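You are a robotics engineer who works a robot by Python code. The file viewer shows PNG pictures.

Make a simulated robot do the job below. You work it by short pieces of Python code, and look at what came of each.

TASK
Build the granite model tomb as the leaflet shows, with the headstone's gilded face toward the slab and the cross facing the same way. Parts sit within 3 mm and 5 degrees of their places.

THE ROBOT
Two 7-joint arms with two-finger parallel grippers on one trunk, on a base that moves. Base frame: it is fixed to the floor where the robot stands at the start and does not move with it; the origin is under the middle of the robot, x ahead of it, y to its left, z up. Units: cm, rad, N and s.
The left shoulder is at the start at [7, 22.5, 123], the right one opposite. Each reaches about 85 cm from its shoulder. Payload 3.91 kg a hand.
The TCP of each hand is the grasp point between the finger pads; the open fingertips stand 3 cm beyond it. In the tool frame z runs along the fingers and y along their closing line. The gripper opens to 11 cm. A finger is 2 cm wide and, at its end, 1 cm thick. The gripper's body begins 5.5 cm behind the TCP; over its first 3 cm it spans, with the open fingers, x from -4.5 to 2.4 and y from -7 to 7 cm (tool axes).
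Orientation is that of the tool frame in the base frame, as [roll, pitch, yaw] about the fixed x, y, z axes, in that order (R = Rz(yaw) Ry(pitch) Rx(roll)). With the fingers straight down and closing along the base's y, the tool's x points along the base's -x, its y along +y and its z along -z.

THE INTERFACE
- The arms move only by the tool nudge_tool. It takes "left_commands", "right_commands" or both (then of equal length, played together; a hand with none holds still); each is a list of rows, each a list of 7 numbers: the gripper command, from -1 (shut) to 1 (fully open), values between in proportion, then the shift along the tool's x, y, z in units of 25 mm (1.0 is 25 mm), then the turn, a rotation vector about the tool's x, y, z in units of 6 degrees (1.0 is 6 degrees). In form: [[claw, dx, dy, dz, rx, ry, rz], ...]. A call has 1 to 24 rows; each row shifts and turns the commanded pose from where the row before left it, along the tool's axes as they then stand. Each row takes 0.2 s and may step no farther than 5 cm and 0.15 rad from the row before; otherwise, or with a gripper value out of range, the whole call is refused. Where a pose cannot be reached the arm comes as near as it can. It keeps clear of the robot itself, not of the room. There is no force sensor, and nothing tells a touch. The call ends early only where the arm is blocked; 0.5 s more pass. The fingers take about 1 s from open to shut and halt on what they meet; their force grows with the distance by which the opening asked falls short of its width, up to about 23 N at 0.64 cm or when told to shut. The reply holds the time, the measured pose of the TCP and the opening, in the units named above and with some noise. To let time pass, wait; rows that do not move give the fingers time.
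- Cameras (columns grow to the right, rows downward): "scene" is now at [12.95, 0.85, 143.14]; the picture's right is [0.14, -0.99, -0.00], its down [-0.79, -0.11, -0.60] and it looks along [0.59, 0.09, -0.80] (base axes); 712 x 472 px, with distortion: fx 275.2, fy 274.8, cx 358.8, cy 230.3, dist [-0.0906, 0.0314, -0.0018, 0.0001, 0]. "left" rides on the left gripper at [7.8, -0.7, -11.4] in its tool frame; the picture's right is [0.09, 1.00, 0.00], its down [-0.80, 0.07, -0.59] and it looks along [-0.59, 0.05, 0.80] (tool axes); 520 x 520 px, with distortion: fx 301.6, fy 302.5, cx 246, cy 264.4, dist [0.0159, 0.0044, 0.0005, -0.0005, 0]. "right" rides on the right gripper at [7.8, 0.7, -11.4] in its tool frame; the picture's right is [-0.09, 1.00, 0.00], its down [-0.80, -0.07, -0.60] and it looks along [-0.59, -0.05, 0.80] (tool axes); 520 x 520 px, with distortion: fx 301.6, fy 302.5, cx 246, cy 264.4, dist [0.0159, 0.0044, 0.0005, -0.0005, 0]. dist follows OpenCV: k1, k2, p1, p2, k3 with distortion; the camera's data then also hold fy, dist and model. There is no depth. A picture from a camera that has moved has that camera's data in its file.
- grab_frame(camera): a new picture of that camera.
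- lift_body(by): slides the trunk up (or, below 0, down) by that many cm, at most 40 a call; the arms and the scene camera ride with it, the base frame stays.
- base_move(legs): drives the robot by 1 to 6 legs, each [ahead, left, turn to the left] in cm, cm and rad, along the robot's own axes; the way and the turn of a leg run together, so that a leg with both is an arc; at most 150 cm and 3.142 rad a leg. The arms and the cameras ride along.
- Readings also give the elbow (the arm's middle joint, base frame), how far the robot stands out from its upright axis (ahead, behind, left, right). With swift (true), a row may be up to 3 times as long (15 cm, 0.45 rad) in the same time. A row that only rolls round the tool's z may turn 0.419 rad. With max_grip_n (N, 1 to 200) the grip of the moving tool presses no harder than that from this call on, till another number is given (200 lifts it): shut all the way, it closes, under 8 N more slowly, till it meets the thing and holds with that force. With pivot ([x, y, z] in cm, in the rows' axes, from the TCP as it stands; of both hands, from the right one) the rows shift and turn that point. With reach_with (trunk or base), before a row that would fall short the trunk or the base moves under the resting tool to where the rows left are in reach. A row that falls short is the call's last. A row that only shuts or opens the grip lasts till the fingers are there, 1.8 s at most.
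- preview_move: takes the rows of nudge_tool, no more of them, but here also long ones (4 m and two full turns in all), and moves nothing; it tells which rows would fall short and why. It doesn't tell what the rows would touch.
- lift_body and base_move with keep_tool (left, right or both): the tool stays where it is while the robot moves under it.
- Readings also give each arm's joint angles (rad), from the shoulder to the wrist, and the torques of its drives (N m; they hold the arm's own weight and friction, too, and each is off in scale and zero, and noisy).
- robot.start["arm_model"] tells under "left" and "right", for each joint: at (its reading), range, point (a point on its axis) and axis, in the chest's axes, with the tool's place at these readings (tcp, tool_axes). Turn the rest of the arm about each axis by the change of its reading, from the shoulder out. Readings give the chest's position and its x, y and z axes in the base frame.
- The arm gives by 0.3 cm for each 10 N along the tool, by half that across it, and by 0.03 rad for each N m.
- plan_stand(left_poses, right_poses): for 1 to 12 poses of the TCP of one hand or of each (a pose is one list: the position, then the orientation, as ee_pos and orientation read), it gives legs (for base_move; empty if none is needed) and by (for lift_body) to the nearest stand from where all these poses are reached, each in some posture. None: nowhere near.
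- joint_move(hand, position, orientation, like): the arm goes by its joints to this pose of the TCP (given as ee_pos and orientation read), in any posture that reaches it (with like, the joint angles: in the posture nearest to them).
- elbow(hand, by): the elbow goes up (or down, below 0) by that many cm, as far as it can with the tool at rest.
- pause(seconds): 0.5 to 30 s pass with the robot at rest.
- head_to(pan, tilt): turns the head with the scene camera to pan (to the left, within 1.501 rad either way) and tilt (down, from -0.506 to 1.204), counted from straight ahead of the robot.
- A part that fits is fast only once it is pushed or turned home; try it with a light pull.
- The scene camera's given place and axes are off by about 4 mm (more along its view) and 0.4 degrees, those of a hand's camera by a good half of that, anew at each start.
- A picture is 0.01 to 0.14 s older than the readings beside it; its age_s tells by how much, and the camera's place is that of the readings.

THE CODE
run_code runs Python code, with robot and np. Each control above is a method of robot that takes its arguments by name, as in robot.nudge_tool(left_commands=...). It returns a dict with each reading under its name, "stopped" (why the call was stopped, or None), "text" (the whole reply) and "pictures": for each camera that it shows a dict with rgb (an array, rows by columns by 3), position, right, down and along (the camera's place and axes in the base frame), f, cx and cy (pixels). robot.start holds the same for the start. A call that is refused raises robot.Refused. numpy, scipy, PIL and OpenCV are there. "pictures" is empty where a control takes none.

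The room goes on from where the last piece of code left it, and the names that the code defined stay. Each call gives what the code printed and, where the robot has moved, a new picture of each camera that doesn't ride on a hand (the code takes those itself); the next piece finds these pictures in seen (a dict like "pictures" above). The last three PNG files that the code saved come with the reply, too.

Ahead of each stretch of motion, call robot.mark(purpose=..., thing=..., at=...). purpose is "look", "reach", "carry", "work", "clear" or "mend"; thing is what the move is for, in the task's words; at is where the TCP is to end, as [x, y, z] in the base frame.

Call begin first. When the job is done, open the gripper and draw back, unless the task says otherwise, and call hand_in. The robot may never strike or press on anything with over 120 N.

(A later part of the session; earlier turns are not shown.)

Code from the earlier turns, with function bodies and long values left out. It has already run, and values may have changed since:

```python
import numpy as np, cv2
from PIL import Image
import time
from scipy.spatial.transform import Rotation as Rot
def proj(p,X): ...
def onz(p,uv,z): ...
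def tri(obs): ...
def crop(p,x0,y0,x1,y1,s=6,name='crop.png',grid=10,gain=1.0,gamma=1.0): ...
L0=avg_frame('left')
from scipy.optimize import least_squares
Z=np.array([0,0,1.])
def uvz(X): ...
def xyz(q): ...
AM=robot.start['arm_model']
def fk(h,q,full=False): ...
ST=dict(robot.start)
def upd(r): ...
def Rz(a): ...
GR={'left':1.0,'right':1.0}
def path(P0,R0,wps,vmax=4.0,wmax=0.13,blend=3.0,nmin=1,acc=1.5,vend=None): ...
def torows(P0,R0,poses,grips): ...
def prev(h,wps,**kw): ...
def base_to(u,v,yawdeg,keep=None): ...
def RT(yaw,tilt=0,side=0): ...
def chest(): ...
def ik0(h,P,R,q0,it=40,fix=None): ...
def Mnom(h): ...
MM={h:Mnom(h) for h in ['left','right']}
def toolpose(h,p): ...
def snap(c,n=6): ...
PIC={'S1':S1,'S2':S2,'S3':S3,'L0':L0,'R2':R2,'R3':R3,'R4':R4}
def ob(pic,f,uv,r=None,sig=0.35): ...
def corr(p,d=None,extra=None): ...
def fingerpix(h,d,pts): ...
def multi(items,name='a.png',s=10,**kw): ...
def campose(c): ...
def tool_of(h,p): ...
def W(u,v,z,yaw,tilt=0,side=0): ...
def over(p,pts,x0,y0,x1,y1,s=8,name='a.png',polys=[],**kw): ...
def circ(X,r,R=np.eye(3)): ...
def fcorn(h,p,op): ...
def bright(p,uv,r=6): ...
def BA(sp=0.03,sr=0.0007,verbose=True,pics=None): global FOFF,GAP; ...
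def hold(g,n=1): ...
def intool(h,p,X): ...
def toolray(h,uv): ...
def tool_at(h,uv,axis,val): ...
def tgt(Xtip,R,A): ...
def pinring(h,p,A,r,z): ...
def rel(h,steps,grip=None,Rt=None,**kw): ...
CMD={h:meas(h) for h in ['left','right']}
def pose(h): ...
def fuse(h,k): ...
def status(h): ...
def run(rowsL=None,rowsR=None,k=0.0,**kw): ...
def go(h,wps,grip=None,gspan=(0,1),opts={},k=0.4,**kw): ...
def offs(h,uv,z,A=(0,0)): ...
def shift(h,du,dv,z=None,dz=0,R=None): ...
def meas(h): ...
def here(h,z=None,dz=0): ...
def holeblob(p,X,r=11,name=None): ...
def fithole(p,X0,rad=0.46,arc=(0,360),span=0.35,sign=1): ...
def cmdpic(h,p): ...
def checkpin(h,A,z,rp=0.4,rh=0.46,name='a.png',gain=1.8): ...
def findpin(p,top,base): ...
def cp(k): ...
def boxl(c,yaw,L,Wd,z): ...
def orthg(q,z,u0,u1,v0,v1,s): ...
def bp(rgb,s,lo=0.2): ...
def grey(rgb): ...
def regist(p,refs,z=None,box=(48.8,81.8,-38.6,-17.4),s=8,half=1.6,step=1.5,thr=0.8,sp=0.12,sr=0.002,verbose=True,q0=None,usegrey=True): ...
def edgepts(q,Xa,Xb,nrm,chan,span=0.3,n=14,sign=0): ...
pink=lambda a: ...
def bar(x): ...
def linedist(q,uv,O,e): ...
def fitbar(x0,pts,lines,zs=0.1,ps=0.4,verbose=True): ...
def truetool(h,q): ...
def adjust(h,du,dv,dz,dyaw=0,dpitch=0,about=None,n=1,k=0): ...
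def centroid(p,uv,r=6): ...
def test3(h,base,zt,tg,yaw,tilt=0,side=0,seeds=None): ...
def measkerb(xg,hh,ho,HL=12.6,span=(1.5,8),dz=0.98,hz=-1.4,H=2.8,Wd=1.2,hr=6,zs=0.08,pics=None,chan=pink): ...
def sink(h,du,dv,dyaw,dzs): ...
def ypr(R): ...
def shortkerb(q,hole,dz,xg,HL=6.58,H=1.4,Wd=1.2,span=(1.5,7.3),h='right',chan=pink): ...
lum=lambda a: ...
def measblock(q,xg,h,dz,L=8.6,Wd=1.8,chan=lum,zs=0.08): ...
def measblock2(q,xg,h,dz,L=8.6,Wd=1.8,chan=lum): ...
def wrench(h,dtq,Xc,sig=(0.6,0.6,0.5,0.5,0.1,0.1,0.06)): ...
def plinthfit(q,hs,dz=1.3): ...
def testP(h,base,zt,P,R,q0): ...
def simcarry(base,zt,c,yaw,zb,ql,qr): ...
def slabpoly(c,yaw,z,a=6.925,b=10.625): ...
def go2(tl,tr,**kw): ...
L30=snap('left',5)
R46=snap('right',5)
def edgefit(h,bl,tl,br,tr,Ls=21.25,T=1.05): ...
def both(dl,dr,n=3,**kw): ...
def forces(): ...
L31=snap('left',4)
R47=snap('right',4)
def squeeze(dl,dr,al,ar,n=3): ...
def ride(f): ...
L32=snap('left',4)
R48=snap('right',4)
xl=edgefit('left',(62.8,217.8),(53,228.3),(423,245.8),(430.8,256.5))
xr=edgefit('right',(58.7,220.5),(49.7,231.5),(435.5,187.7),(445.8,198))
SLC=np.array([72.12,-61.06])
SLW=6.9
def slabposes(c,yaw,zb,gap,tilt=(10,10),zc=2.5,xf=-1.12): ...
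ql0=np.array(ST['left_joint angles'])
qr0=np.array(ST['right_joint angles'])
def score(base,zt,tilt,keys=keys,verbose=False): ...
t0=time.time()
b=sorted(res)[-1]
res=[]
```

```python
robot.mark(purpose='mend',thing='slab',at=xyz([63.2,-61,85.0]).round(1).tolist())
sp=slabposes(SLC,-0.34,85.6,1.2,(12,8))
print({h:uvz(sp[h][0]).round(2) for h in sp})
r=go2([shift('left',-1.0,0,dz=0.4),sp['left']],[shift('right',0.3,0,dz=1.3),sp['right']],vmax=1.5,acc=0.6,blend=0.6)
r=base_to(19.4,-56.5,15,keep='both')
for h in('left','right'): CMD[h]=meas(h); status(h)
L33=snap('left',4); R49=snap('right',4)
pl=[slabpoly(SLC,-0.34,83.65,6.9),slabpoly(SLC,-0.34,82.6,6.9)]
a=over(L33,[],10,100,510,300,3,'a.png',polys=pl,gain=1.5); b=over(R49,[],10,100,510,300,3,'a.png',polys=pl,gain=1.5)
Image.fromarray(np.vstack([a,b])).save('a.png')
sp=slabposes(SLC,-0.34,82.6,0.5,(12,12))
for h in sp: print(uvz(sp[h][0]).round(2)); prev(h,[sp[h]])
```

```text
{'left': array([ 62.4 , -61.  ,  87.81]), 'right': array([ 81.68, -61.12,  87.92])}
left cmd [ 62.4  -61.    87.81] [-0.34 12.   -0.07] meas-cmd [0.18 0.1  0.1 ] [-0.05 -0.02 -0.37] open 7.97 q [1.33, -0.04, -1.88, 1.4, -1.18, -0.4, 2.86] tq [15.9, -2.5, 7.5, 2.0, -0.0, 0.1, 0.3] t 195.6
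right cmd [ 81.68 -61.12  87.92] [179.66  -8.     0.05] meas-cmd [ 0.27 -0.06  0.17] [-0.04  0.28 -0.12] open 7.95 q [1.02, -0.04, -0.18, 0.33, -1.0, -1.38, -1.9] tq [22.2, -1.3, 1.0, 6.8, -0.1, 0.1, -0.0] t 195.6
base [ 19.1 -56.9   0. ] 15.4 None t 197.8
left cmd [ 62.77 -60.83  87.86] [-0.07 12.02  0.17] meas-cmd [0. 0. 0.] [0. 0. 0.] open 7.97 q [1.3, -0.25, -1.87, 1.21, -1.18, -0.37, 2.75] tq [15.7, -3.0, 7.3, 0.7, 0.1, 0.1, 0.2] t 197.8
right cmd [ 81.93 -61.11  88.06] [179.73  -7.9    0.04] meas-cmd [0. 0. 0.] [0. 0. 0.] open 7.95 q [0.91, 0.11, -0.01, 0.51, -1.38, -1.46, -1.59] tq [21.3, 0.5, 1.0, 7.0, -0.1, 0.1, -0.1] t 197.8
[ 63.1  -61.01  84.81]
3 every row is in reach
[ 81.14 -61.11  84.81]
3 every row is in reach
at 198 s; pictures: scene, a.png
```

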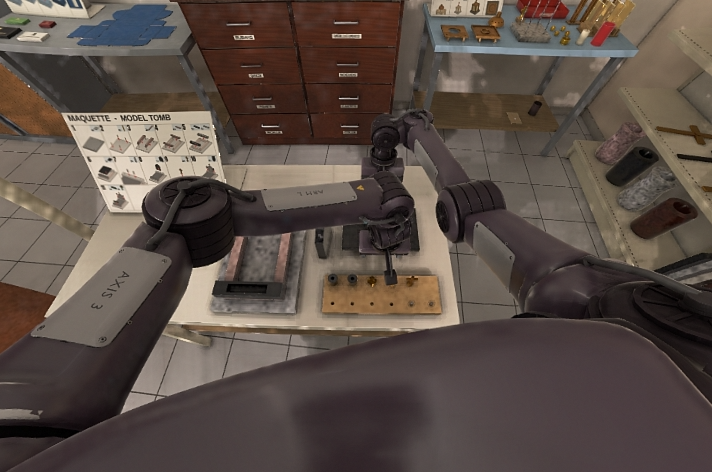

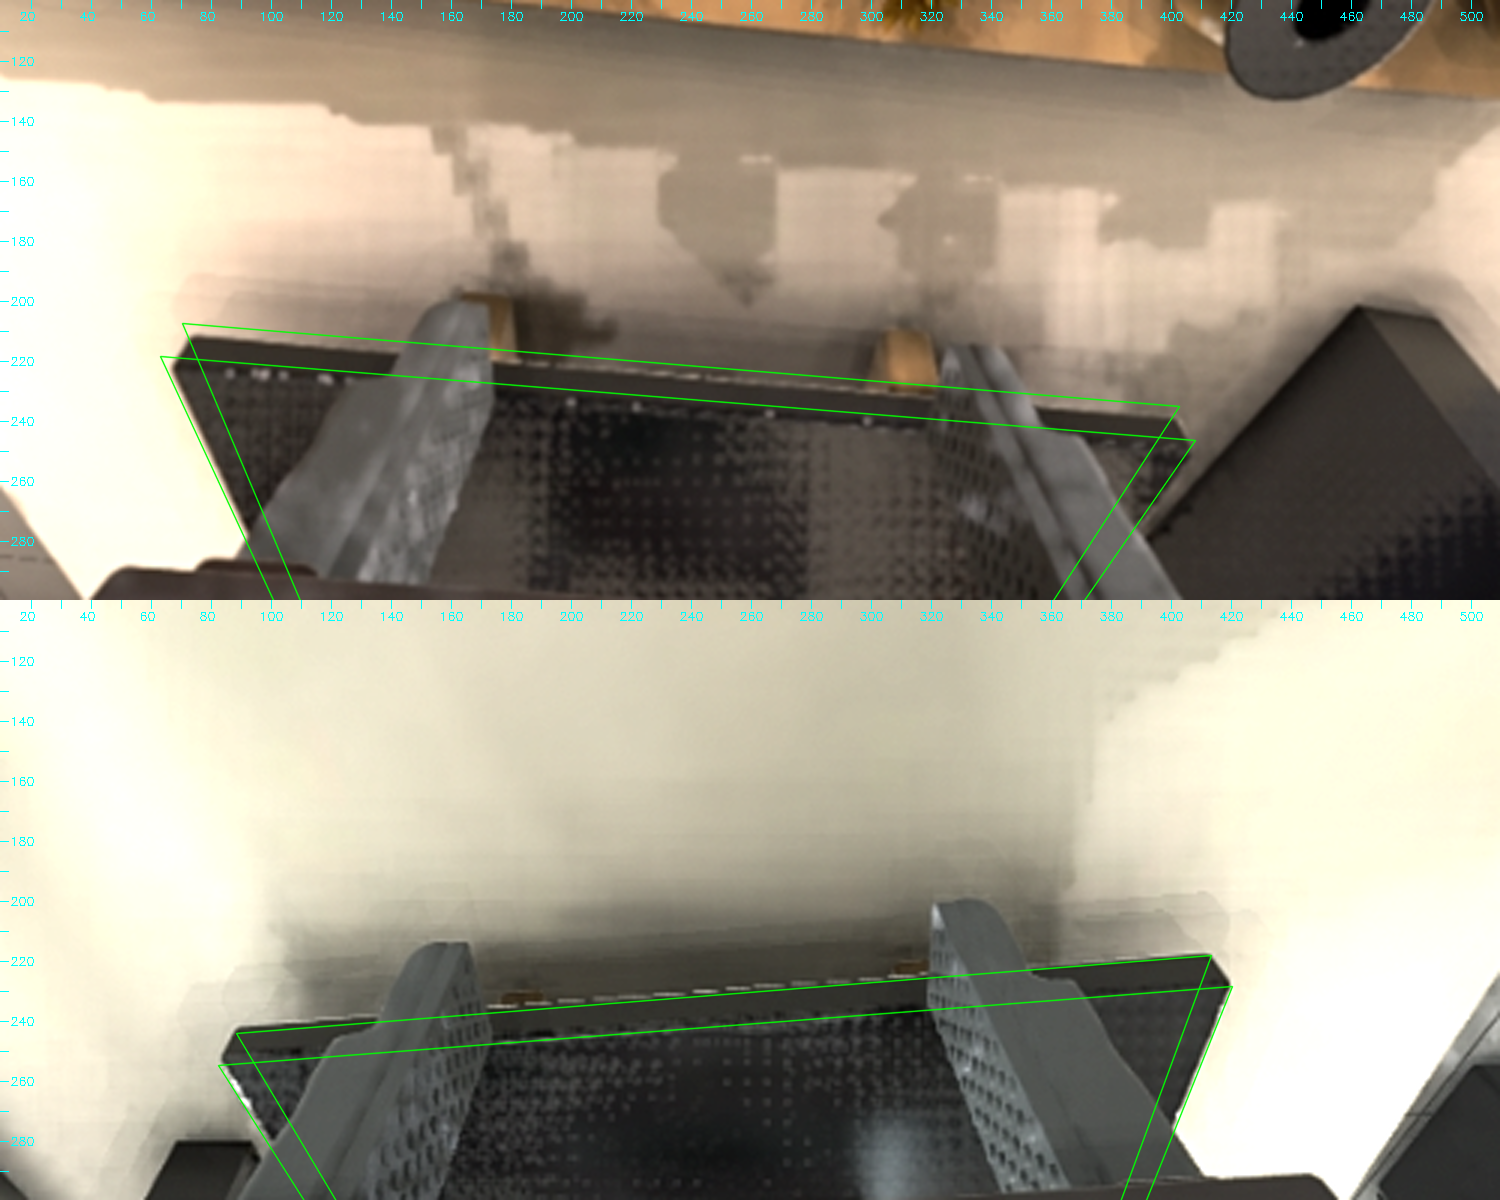

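```python
def selfmotion(h,P,R,q,sign,n=40,stepq=0.12):
    c,C=chest(); Pc=C.T@(P-c); Rc2=C.T@R; lo,hi=np.array(AM[h]['range']).T; q=np.array(q,float); last=None
    for i in range(n):
        for j in range(6):
            p,T,pts,ax=fk(h,q,True); e=np.r_[(Pc-p)/30,Rot.from_matrix(Rc2@T.T).as_rotvec()]; J=np.r_[np.cross(ax,p-pts).T/30,ax.T]; q=q+np.linalg.pinv(J)@e
        if i%3==0: print(q.round(2),'margin',np.minimum(q-lo,hi-q).min().round(2),'elbow',uvz(c+C@pts[3]).round(1))
        nv=np.linalg.svd(J)[2][-1]
        if last is None: nv*=np.sign(nv[2])*sign
        else: nv*=np.sign(nv@last)
        last=nv; q=q+nv*stepq
print(uvz(ST['right_elbow']),chest()[0])
selfmotion('right',*CMD['right'],ST['right_joint angles'],-1,n=34)
print(); selfmotion('right',*CMD['right'],ST['right_joint angles'],1,n=12)
b=(19.1,-56.9,15.4); 
for t in (10,12): print(score(b,chest()[0][2],t,verbose=True))
```

```text
[ 56.66119033 -72.96897498 114.38      ] [ 39.43 -45.12 131.14]
[ 0.92  0.12 -0.03  0.48 -1.31 -1.44 -1.65] margin 0.15 elbow [ 56.7 -73.2 114.6]
[ 1.    0.15 -0.25  0.38 -1.38 -1.23 -1.53] margin 0.09 elbow [ 58.1 -73.5 116.8]
[ 1.08  0.17 -0.5   0.31 -1.41 -1.   -1.45] margin 0.05 elbow [ 59.  -73.3 118.6]
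[ 1.14  0.16 -0.75  0.26 -1.43 -0.77 -1.39] margin 0.04 elbow [ 59.5 -72.6 120.1]
[ 1.2   0.15 -1.    0.23 -1.43 -0.53 -1.33] margin 0.03 elbow [ 59.8 -71.7 121.2]
[ 1.24  0.13 -1.25  0.24 -1.43 -0.29 -1.26] margin 0.03 elbow [ 59.9 -71.  121.9]
[ 1.27  0.14 -1.5   0.3  -1.42 -0.06 -1.16] margin 0.05 elbow [ 60.  -71.  122.3]
[ 1.31  0.16 -1.74  0.4  -1.37  0.15 -1.04] margin 0.1 elbow [ 60.4 -71.7 123.1]
[ 1.37  0.18 -1.96  0.52 -1.28  0.34 -0.9 ] margin 0.18 elbow [ 60.8 -72.3 124.3]
[ 1.43  0.19 -2.17  0.64 -1.16  0.5  -0.75] margin 0.31 elbow [ 61.2 -72.7 126. ]
[ 1.51  0.19 -2.37  0.75 -0.99  0.62 -0.58] margin 0.2 elbow [ 61.5 -72.7 127.8]
[ 1.58  0.17 -2.55  0.85 -0.79  0.72 -0.39] margin 0.01 elbow [ 61.6 -72.3 129.6]

[ 0.92  0.12 -0.03  0.48 -1.31 -1.44 -1.65] margin 0.15 elbow [ 56.7 -73.2 114.6]
[ 0.83  0.06  0.13  0.62 -1.18 -1.6  -1.81] margin 0.28 elbow [ 54.9 -72.4 112.4]
[ 0.75  0.02  0.19  0.76 -0.98 -1.69 -2.03] margin 0.32 elbow [ 53.1 -71.5 110.5]
[ 0.69 -0.01  0.18  0.87 -0.74 -1.72 -2.25] margin 0.29 elbow [ 51.6 -71.  109.2]
(72.12, -61.06) -0.3 82.6 L [ 0.97 -0.23 -1.5   0.96 -1.23 -0.71  2.32] 0.0 0.17 R [ 1.36  0.13 -2.24  0.54 -1.11  0.58 -0.74] 0.0 0.32
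(70, -59) -10 92.6 L [ 1.49 -0.1  -1.82  1.46 -1.24 -0.21  2.68] 0.0 0.22 R [ 1.64  0.37 -2.15  1.08 -1.17  0.47 -0.39] 0.0 0.29
(67, -45) -50 92.6 L [ 1.57  0.51 -1.92  1.75 -1.06 -0.07  1.65] 0.0 0.41 R [ 1.6   0.38 -1.98  1.33 -1.09  0.27  0.56] 0.0 0.37
(65.33, -28.04) -90.35 90 L [ 1.54  0.66 -1.99  1.27 -1.09  0.27  0.38] 0.0 0.38 R [ 1.44  0.03 -1.85  1.2  -1.09  0.01  1.46] 0.0 0.38
(65.33, -28.04) -90.35 84.3 L [ 1.37  0.61 -1.89  1.12 -1.06  0.2   0.28] 0.0 0.4 R [ 1.28 -0.   -1.8   1.05 -1.06 -0.1   1.31] 0.0 0.4
0.16790527226188834
(72.12, -61.06) -0.3 82.6 L [ 0.94 -0.21 -1.47  1.01 -1.21 -0.79  2.3 ] 0.0 0.19 R [ 1.36  0.08 -2.41  0.5  -1.03  0.76 -0.66] 0.0 0.15
(70, -59) -10 92.6 L [ 1.46 -0.08 -1.81  1.49 -1.24 -0.27  2.68] 0.0 0.22 R [ 1.64  0.35 -2.18  1.03 -1.17  0.54 -0.42] 0.0 0.29
(67, -45) -50 92.6 L [ 1.54  0.55 -1.89  1.77 -1.04 -0.1   1.62] 0.0 0.43 R [ 1.59  0.4  -1.97  1.32 -1.09  0.29  0.54] 0.0 0.38
(65.33, -28.04) -90.35 90 L [ 1.53  0.67 -1.98  1.25 -1.08  0.3   0.35] 0.0 0.38 R [ 1.42  0.07 -1.82  1.23 -1.07 -0.02  1.44] 0.0 0.4
(65.33, -28.04) -90.35 84.3 L [ 1.36  0.61 -1.89  1.1  -1.05  0.24  0.26] 0.0 0.41 R [ 1.26  0.04 -1.77  1.09 -1.04 -0.12  1.29] 0.0 0.43
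0.15395540666880045
at 198 s; pictures: none, as the robot has not moved
```

```python
r=upd(robot.elbow(hand='right',by=11.5)); print(r['stopped'],r['text'][:200]); status('right'); status('left'); print(uvz(ST['right_elbow']))
```

```text
None clock: 200.6
left_ee_pos: [80.99, -32.98, 87.84]
left_orientation: [3.138, 0.21, -2.76]
left_opening: 7.97
left_joint angles: [1.299, -0.25, -1.873, 1.206, -1.182, -0.367, 2.752]
left_joint torques: [
right cmd [ 81.93 -61.11  88.06] [179.73  -7.9    0.04] meas-cmd [ 0.14 -0.09  0.09] [ 0.05 -0.12  0.12] open 7.95 q [1.37, 0.22, -1.92, 0.59, -1.29, 0.29, -0.88] tq [22.1, 0.4, 4.0, -0.5, -0.3, 0.0, -0.0] t 200.6
left cmd [ 62.77 -60.83  87.86] [-0.07 12.02  0.17] meas-cmd [ 0.01 -0.01 -0.01] [0.01 0.01 0.04] open 7.97 q [1.3, -0.25, -1.87, 1.21, -1.18, -0.37, 2.75] tq [15.9, -3.1, 7.6, 1.1, -0.1, 0.0, 0.2] t 200.6
[ 61.20044549 -73.7999158  124.52      ]
at 201 s; pictures: scene
```

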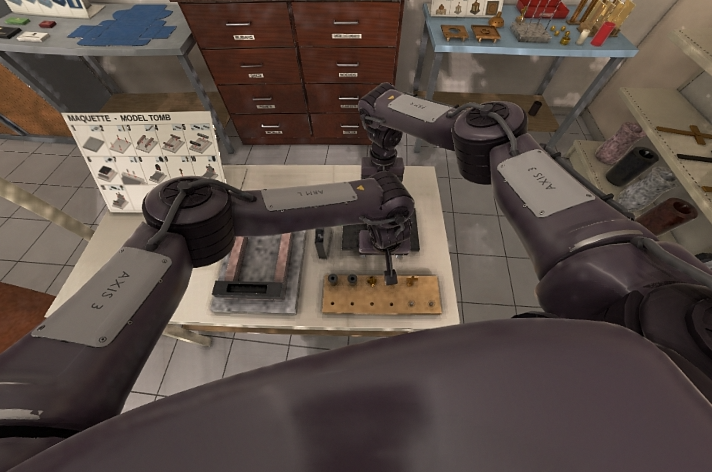

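```python
robot.mark(purpose='reach',thing='slab',at=xyz([63.3,-61,84.8]).round(1).tolist())
fuse('right',0.7)
SLC=np.array([72.28,-61.02])
spl=slabposes(SLC,-0.34,82.6,0.4,(11.5,10),zc=2.5); spr=slabposes(SLC,-0.34,82.6,0.4,(11.5,10),zc=2.35)
r=go2([spl['left']],[spr['right']],vmax=1.2,acc=0.6)
TQ0={h:np.array(ST[h+'_joint torques']) for h in('left','right')}
L34=snap('left',4); R50=snap('right',4)
pl=[slabpoly(SLC,-0.34,83.65,6.9),slabpoly(SLC,-0.34,82.6,6.9)]
a=over(L34,[],10,140,510,300,3,'a.png',polys=pl,gain=1.5); b=over(R50,[],10,140,510,300,3,'a.png',polys=pl,gain=1.5)
Image.fromarray(np.vstack([a,b])).save('a.png')
def cornerzoom(pL_,pR_,xl=(-1.6,0,2.5),xr=(-1.6,0,2.4),w=16):
    it=[]
    for h,p,x in(('left',pL_,xl),('right',pR_,xr)):
        q=dict(L0); q['cam']=h; q['position']=MM[h][1]-FOFF[h]; q['right'],q['down'],q['along']=MM[h][0].T; q=corr(q)
        for s_ in(-1,1):
            c=proj(q,np.array(x)+[0,s_*10.62,-0.5])[0]; it.append((p,c[0],c[1],w,w))
    multi(it,'b.png',s=12,grid=5,gain=2.0,gamma=0.8)
cornerzoom(L34,R50)
```

```text
left cmd [ 63.38 -60.97  84.83] [-0.34 11.5  -0.07] meas-cmd [ 0.11 -0.14  0.06] [ 0.1  -0.04 -0.11] open 7.97 q [1.18, -0.26, -1.82, 1.07, -1.15, -0.44, 2.6] tq [15.3, -4.2, 6.0, 2.0, 0.1, 0.0, 0.3] t 202.5
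right cmd [ 81.09 -61.07  84.72] [179.66 -10.     0.06] meas-cmd [ 0.02  0.12 -0.08] [ 0.16 -0.04  0.18] open 7.95 q [1.31, 0.11, -2.07, 0.4, -1.23, 0.47, -0.9] tq [22.2, -0.1, 2.4, -1.2, -0.3, 0.1, -0.0] t 202.5
at 203 s; pictures: scene, a.png, b.png
```

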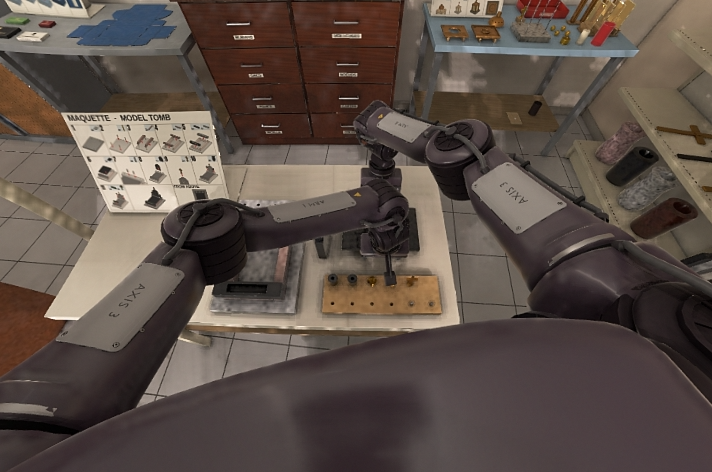

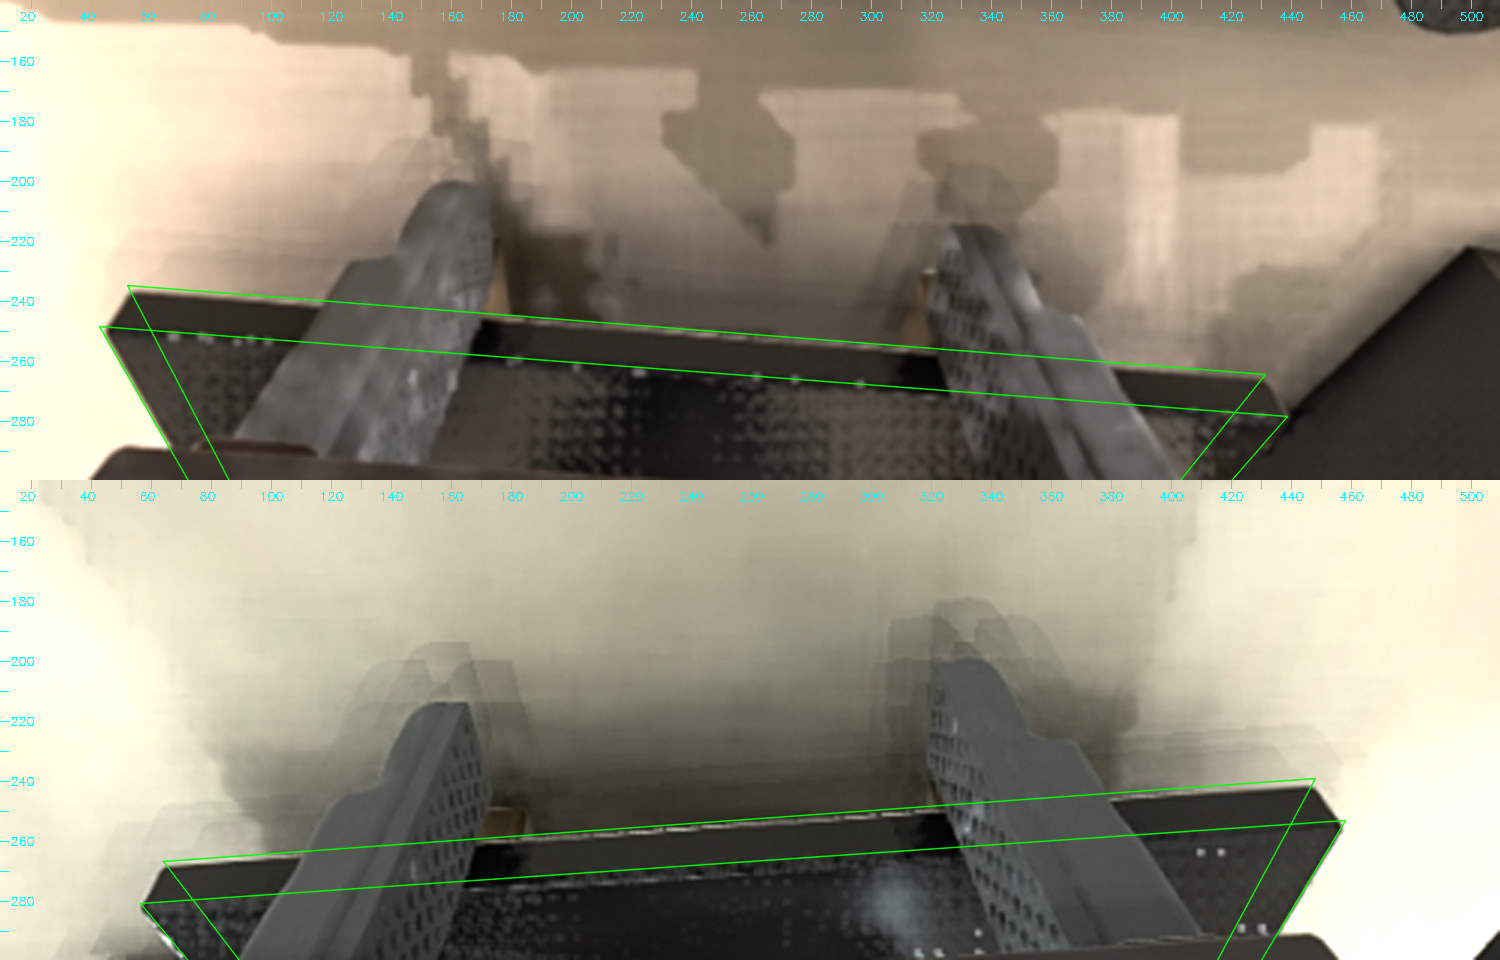

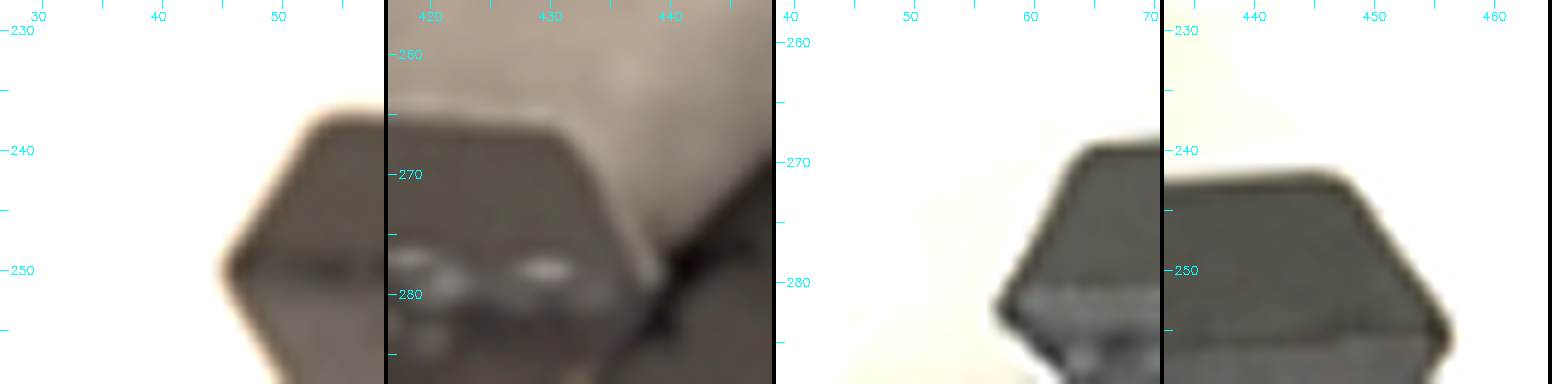

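```python
edgefit('left',(52.7,236.3),(44.2,250),(431.5,265),(439.5,279))
edgefit('right',(63.8,268.2),(56.4,282.3),(447.3,241.2),(457,255.5))
squeeze(1.55,1.65,1.8,2.2,n=6); forces()
L35=snap('left',4); R51=snap('right',4); cornerzoom(L35,R51,(-1.12,0,2.5),(-1.12,0,2.6))
```

```text
left bottom edge mid in tool [-1.51  0.17  2.65] yaw -0.07 T 1.04 res 0.31 ->table [ 65.4  -60.81  82.53]
right bottom edge mid in tool [-1.7   0.21  2.44] yaw -0.46 T 1.05 res 0.23 ->table [ 78.99 -61.27  82.62]
[array([-0.34, 13.3 , -0.08]), array([179.66, -12.2 ,   0.07])]
left cmd [ 64.85 -60.98  84.78] [-0.34 13.3  -0.08] meas-cmd [-0.98 -0.22 -0.08] [-0.19 -1.63  0.06] open 8.0 q [1.14, -0.26, -1.76, 1.04, -1.17, -0.5, 2.54] tq [26.3, 0.1, 9.5, -4.0, 3.4, -3.9, 0.0] t 204.0
right cmd [ 79.54 -61.06  84.66] [179.66 -12.2    0.07] meas-cmd [1.07 0.   0.23] [-0.26  2.11 -0.25] open 8.0 q [1.32, 0.18, -1.99, 0.53, -1.25, 0.37, -0.87] tq [10.5, -3.9, 3.7, 5.2, -6.2, 3.0, -0.3] t 204.0
F(uvz) on the hand [-22.3   0.5  -1.6] chi2 [16.2] J5 axis [-0.81 -0.49  0.31]
F(uvz) on the hand [24.6  2.6 -1.5] chi2 [35.2] J5 axis [ 0.65 -0.72  0.25]
at 204 s; pictures: scene, b.png
```

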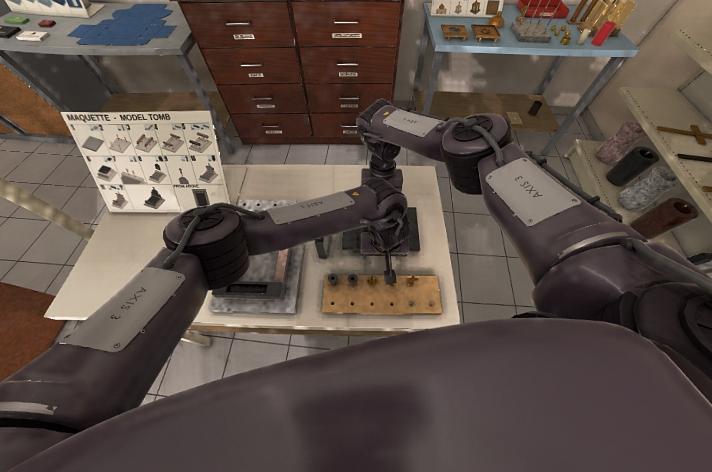

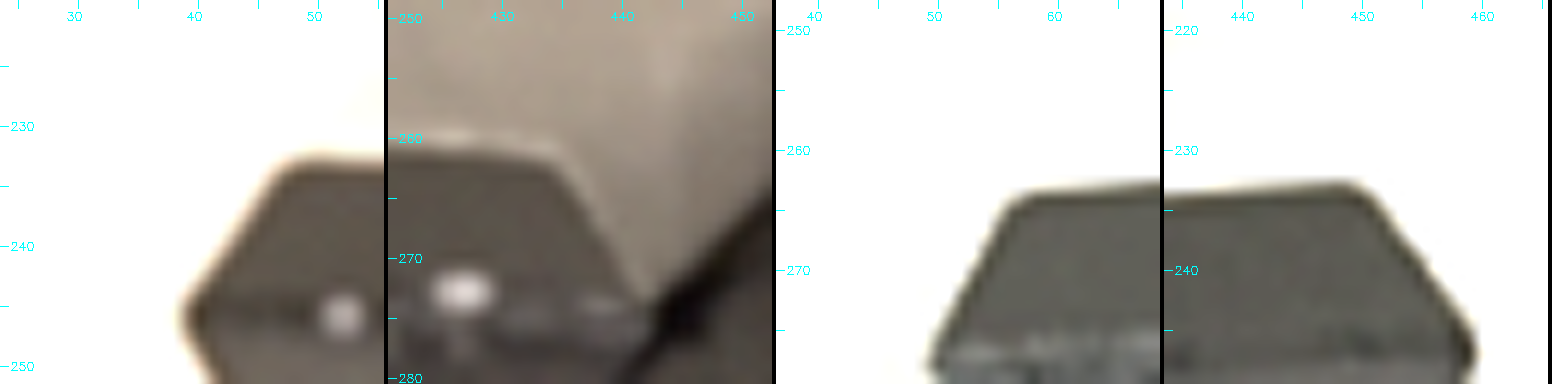

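```python
edgefit('left',(46.8,232),(37.8,245.7),(435,260.8),(443,275))
edgefit('right',(56,263.3),(48.7,277.8),(450,232.3),(460,246.8))
robot.mark(purpose='carry',thing='slab',at=xyz([65.3,-19.9,86.8]).round(1).tolist())
both((0.15,0,1.0),(-0.15,0,1.0),n=4,vmax=0.4,acc=0.2); forces()
L36=snap('left',4); R52=snap('right',4); cornerzoom(L36,R52,(-1.12,0,2.5),(-1.12,0,2.6))
a=crop(L36,10,140,510,300,3,'a.png',gain=1.5); b=crop(R52,10,140,510,300,3,'a.png',gain=1.5)
Image.fromarray(np.vstack([a,b])).save('a.png')
```

```text
left bottom edge mid in tool [-1.1   0.07  2.45] yaw 0.11 T 1.02 res 0.35 ->table [ 66.49 -60.92  82.65]
right bottom edge mid in tool [-1.13  0.05  2.28] yaw 0.15 T 1.04 res 0.18 ->table [ 77.96 -61.11  82.67]
left cmd [ 65.   -60.98  85.78] [-0.34 13.3  -0.08] meas-cmd [-1.18 -0.36 -0.48] [-0.49 -1.93  0.08] open 8.0 q [1.15, -0.25, -1.75, 1.06, -1.19, -0.5, 2.55] tq [30.7, -0.2, 11.3, -3.5, 3.5, -4.8, 0.3] t 205.2
right cmd [ 79.39 -61.06  85.66] [179.66 -12.2    0.07] meas-cmd [ 1.04 -0.23  0.07] [-0.46  2.03  0.05] open 8.0 q [1.34, 0.22, -1.96, 0.6, -1.26, 0.34, -0.85] tq [12.2, -4.0, 3.8, 5.0, -5.8, 2.9, -0.3] t 205.2
F(uvz) on the hand [-22.9  -1.3 -11.6] chi2 [1.7] J5 axis [-0.82 -0.48  0.32]
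F(uvz) on the hand [23.   2.1 -3. ] chi2 [29.5] J5 axis [ 0.66 -0.72  0.22]
at 205 s; pictures: scene, b.png, a.png
```

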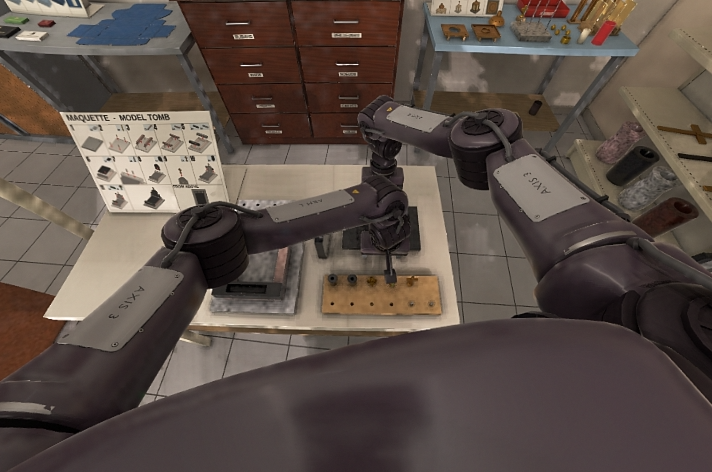

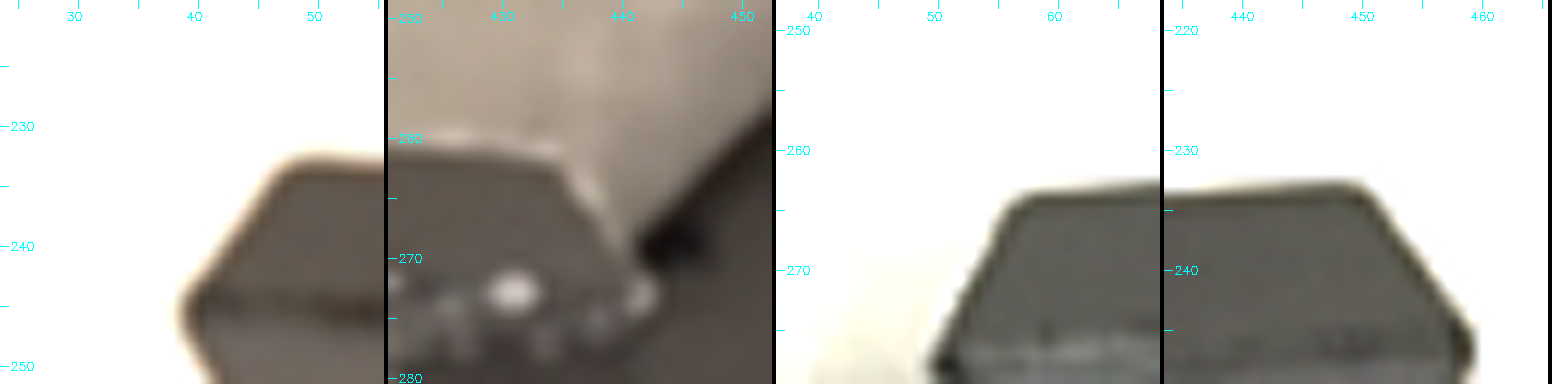

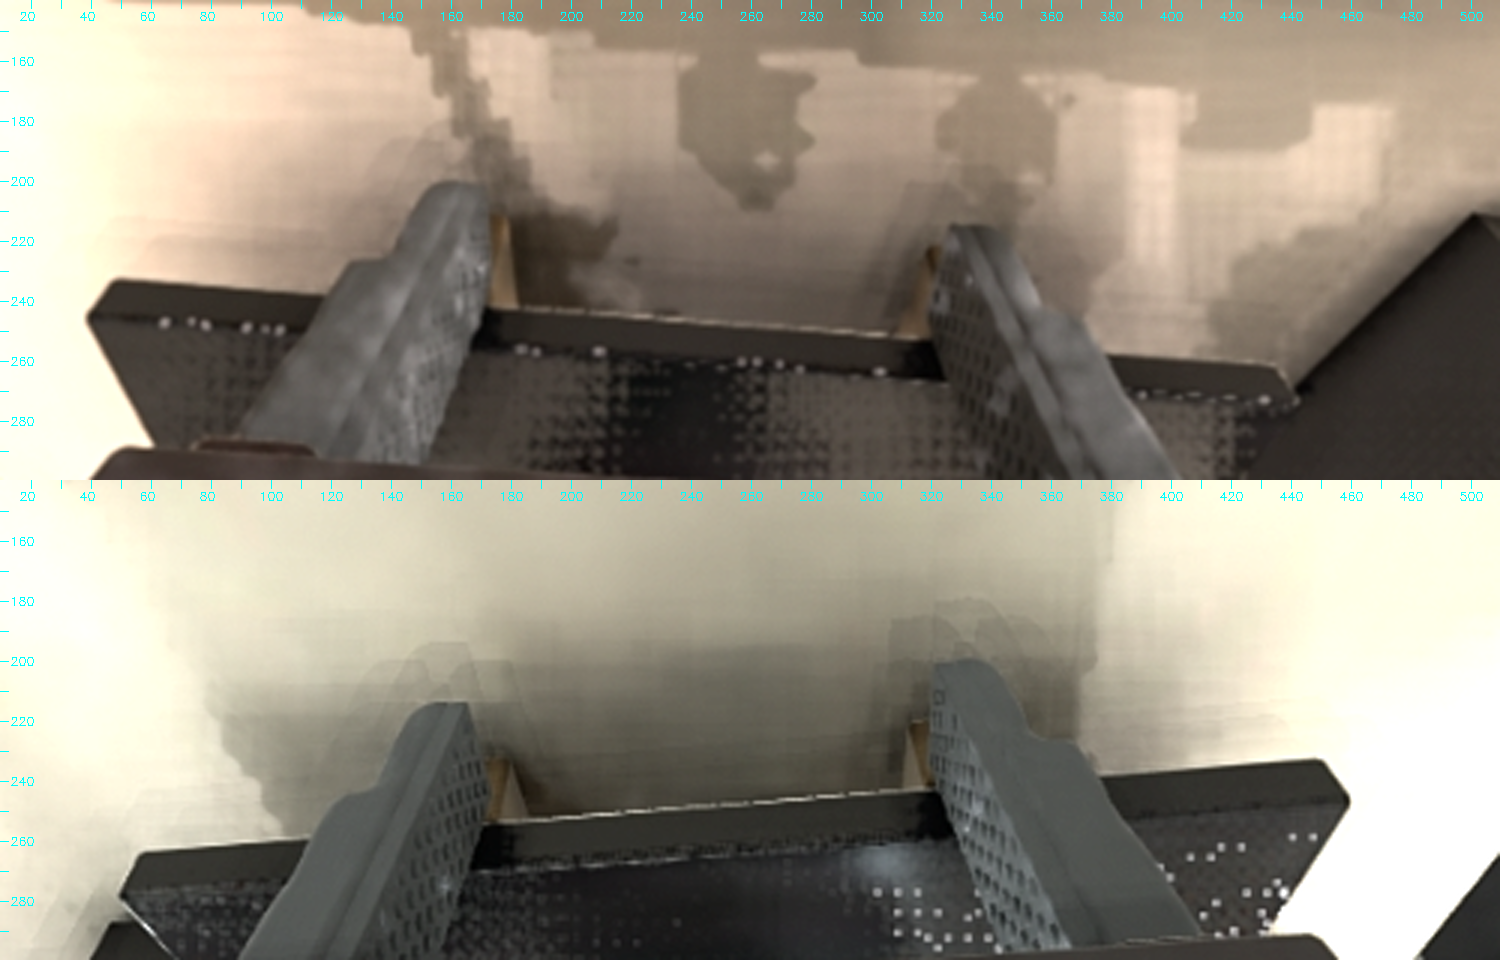

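```python
SC=(CMD['left'][0]+CMD['right'][0])/2     # commanded middle
def carryrows(wps,**kw):
    """wps: (du,dv,dz,dyaw) from now, for the middle"""
    c0=(CMD['left'][0]+CMD['right'][0])/2
    ps=path(c0,np.eye(3),[(c0+xyz(w[:3]),Rz(np.radians(w[3]))) for w in wps],**kw)
    return [torows(*CMD[h],[(c+Q@(CMD[h][0]-c0),Q@CMD[h][1]) for c,Q in ps],[GR[h]]*len(ps)) for h in('left','right')]
print(uvz(SC))
rl,rr=carryrows([(-1,0,4,0),(-2.5,1.0,10.3,-8),(-6.5,29,10.3,-85),(-6.85,33,8.5,-90),(-6.85,33,5,-90),(-6.85,33,1.5,-90)],vmax=3.2,wmax=0.1,acc=3,blend=2)
print(len(rl)); print(robot.preview_move(left_commands=rl,right_commands=rr)['text'])
rl,rr=carryrows([(-0.8,0,4,0),(-2.5,0.5,10.3,-8)],vmax=1.6,wmax=0.05,acc=0.5,blend=2)
print(len(rl)); r=run(rl,rr); forces()
L37=snap('left',3); R53=snap('right',3); cornerzoom(L37,R53,(-1.12,0,2.5),(-1.12,0,2.6))
a=crop(L37,0,0,520,300,2,'a.png',gain=1.3); b=crop(R53,0,0,520,300,2,'a.png',gain=1.3)
Image.fromarray(np.vstack([a,b])).save('a.png')
```

```text
[ 72.19738212 -61.01950973  85.71848711]
21
every row is in reach
9
left cmd [ 62.58 -59.47  96.08] [-8.34 13.16 -1.91] meas-cmd [-1.1  -0.11 -0.6 ] [-0.89 -2.45  0.59] open 8.0 q [1.37, -0.13, -1.7, 1.43, -1.37, -0.36, 2.69] tq [31.0, 3.4, 15.4, -6.4, 3.5, -6.4, 0.3] t 207.4
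right cmd [ 76.82 -61.56  95.96] [171.66 -12.07   1.76] meas-cmd [ 1.03 -0.35  0.24] [-0.81  2.31 -0.11] open 8.0 q [1.63, 0.48, -2.02, 1.18, -1.26, 0.36, -0.44] tq [11.4, -5.9, 7.2, 8.8, -4.1, 5.0, -0.2] t 207.4
F(uvz) on the hand [-29.6   2.3 -14.3] chi2 [32.5] J5 axis [-0.95 -0.26  0.18]
F(uvz) on the hand [26.3 -2.7 -3. ] chi2 [140.3] J5 axis [ 0.82 -0.53  0.2 ]
at 207 s; pictures: scene, b.png, a.png
```

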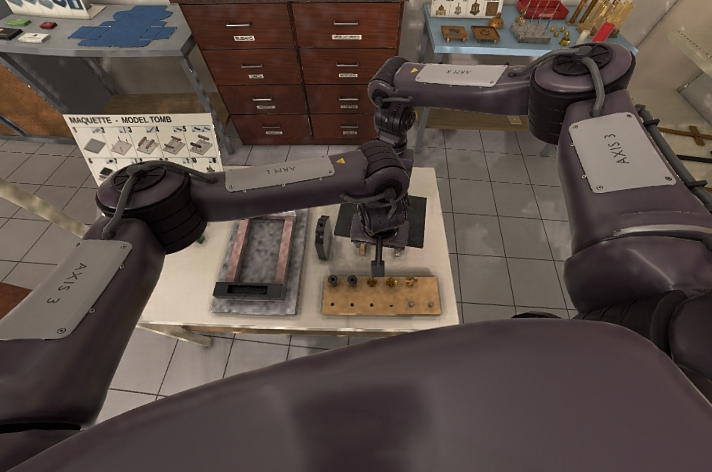

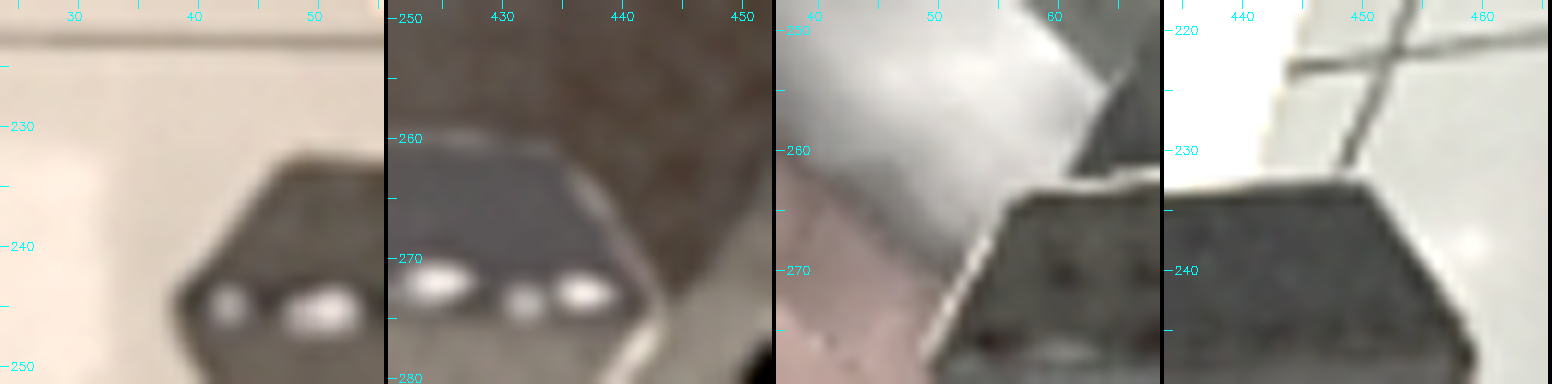

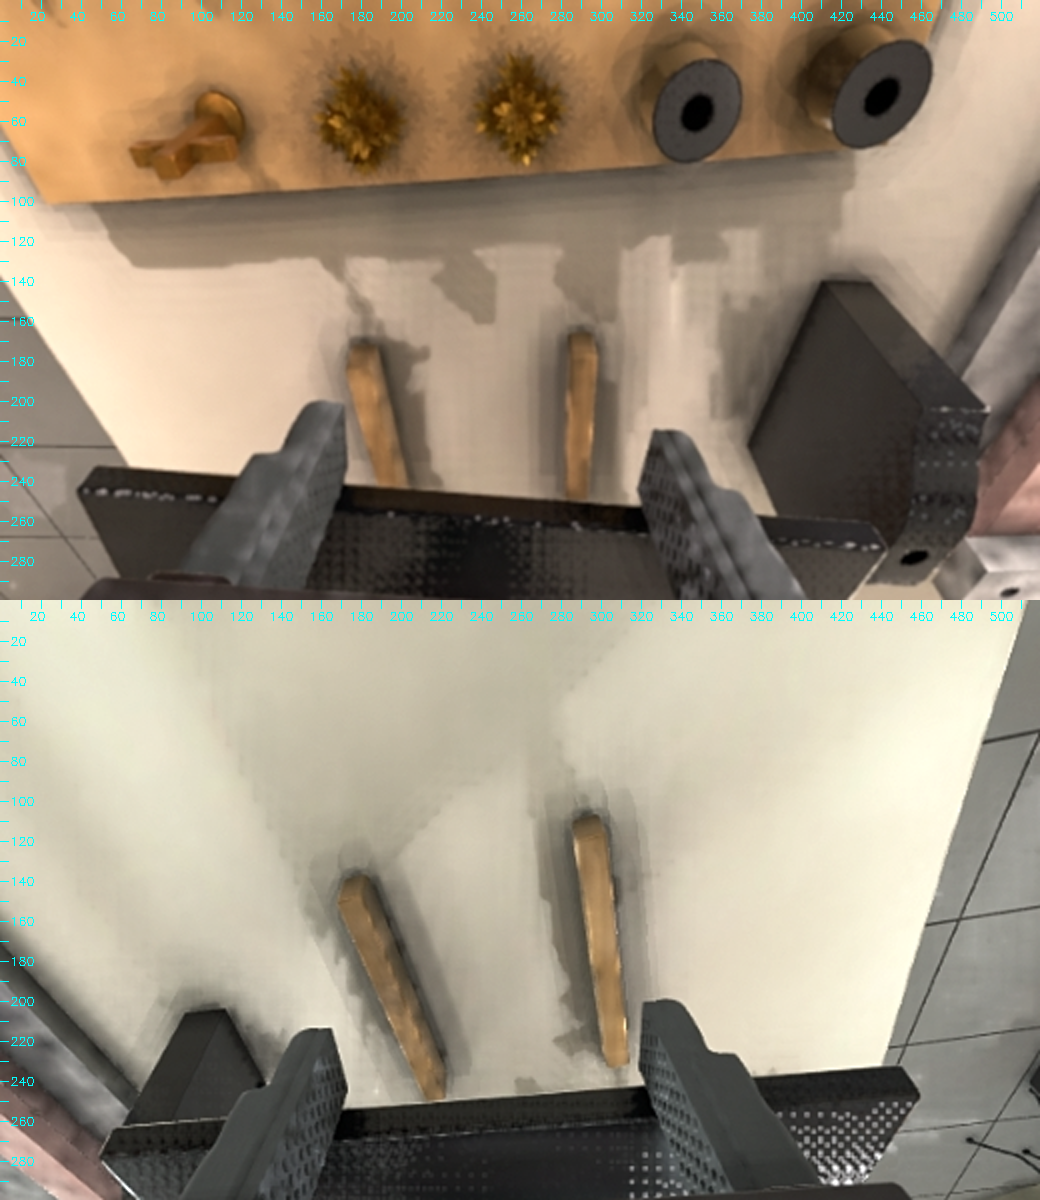

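```python
PIC['L37']=L37; PIC['R53']=R53
multi([(L37,290,178,20,22),(L37,182,180,20,22),(R53,295,115,20,22),(R53,307,222,20,22)],'a.png',s=10,grid=5,gain=1.2)
for h in('left','right'):
    P,R=meas(h); print(h,'lowest tip',uvz(P+R@[1.1,0,3.0]).round(2),'edge',uvz(P+R@[-1.12,0,2.45 if h=='left' else 2.28]).round(2))
```

```text
left lowest tip [ 60.96 -59.48  92.33] edge [ 63.01 -59.82  93.28]
right lowest tip [ 78.41 -62.    93.06] edge [ 76.37 -61.67  94.15]
at 207 s; pictures: a.png
```

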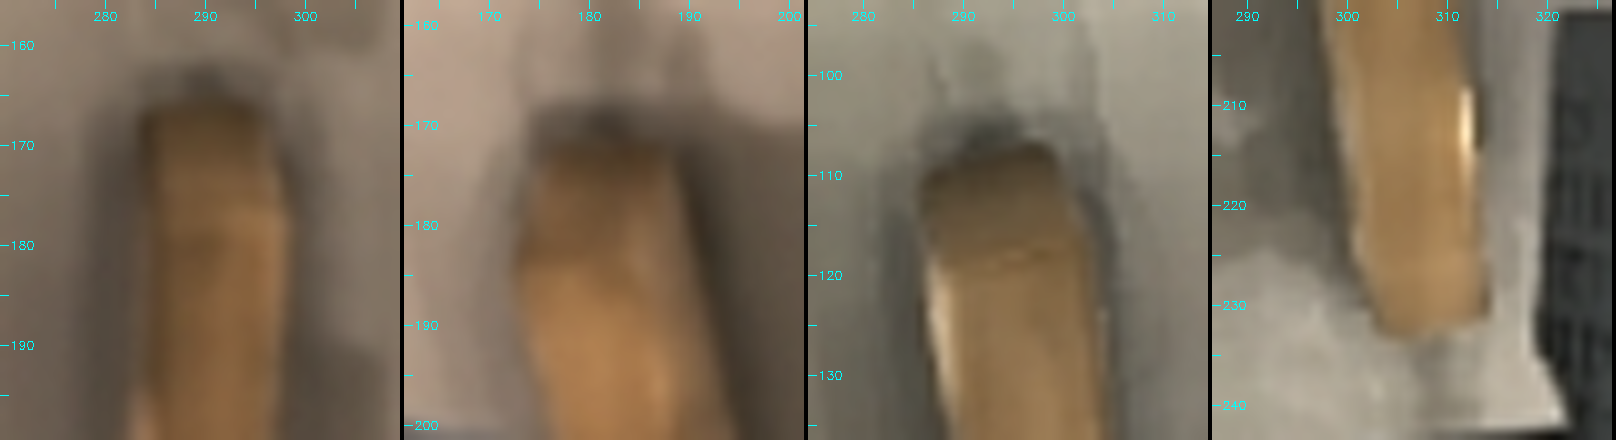

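```python
for p,b,t in[(L37,(289.7,166),(291,178.5)),(R53,(292.5,108.3),(294.7,118.5))]:
    q=corr(p); B_=onz(q,[b],79.85)[0]
    so=least_squares(lambda z:proj(q,B_+[0,0,z[0]])[0]-t,[2.0]); print(uvz(B_).round(2),so.x.round(2),so.fun.round(1))
print(tri([(corr(L37),(181,184.5)),(corr(R53),(308.5,232.5))]), uvz(tri([(corr(L37),(181,184.5)),(corr(R53),(308.5,232.5))])[0]))
```

```text
[ 65.87 -56.12  79.85] [2.09] [ 0.8 -0.1]
[ 77.36 -66.1   79.85] [2.02] [ 1.  -0.3]
(array([ 85.63042052, -36.47575025,  82.11548635]), [array([-0.5,  0. ]), array([-0.4, -0. ])]) [ 65.73108682 -65.89744684  82.11548635]
at 207 s; pictures: none, as the robot has not moved
```

```python
def carryrows(wps,extra=None,**kw):
    c0=(CMD['left'][0]+CMD['right'][0])/2
    ps=path(c0,np.eye(3),[(c0+xyz(w[:3]),Rz(np.radians(w[3]))) for w in wps],**kw); n=len(ps); out=[]
    for h in('left','right'):
        out.append(torows(*CMD[h],[(c+Q@(CMD[h][0]-c0)+(extra(h,(i+1)/n) if extra else 0),Q@CMD[h][1]) for i,(c,Q) in enumerate(ps)],[GR[h]]*n))
    return out
ex=lambda h,a: Z*0.6*min(a/0.2,1) if h=='left' else 0*Z
rl,rr=carryrows([(-1.0,7,0.3,-20),(-4.1,28.5,0.3,-77),(-4.35,32.6,-2,-82),(-4.35,32.6,-5.7,-82)],extra=ex,vmax=2.15,wmax=0.09,acc=0.6,blend=2)
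print(len(rl)); t=robot.preview_move(left_commands=rl,right_commands=rr)['text']; print(t)
if len(rl)<=24 and 'every row' in t:
    r=run(rl,rr)
    L38=snap('left',5); R54=snap('right',5); cornerzoom(L38,R54,(-1.12,0,2.5),(-1.12,0,2.6))
    a=crop(L38,0,0,520,310,2.5,'a.png',gain=1.3); b=crop(R54,0,0,520,310,2.5,'a.png',gain=1.3)
    Image.fromarray(np.vstack([a,b])).save('a.png')
```

```text
22
every row is in reach
left cmd [ 65.39 -20.72  90.98] [-90.34  -0.08 -13.3 ] meas-cmd [-0.18  1.29 -0.32] [0.09 0.01 1.67] open 8.02 q [1.56, 0.66, -2.09, 1.3, -0.97, 0.31, 0.43] tq [19.8, -9.4, 14.2, 6.5, 2.4, 4.4, 0.7] t 212.2
right cmd [ 65.3  -35.11  90.26] [89.66  0.07 12.2 ] meas-cmd [-0.09 -0.93 -0.65] [ 0.03 -0.24 -2.26] open 8.01 q [1.29, 0.04, -1.7, 1.14, -1.14, -0.16, 1.33] tq [24.1, -11.1, 15.6, 5.1, 6.7, 1.0, -0.0] t 212.2
at 212 s; pictures: scene, b.png, a.png
```

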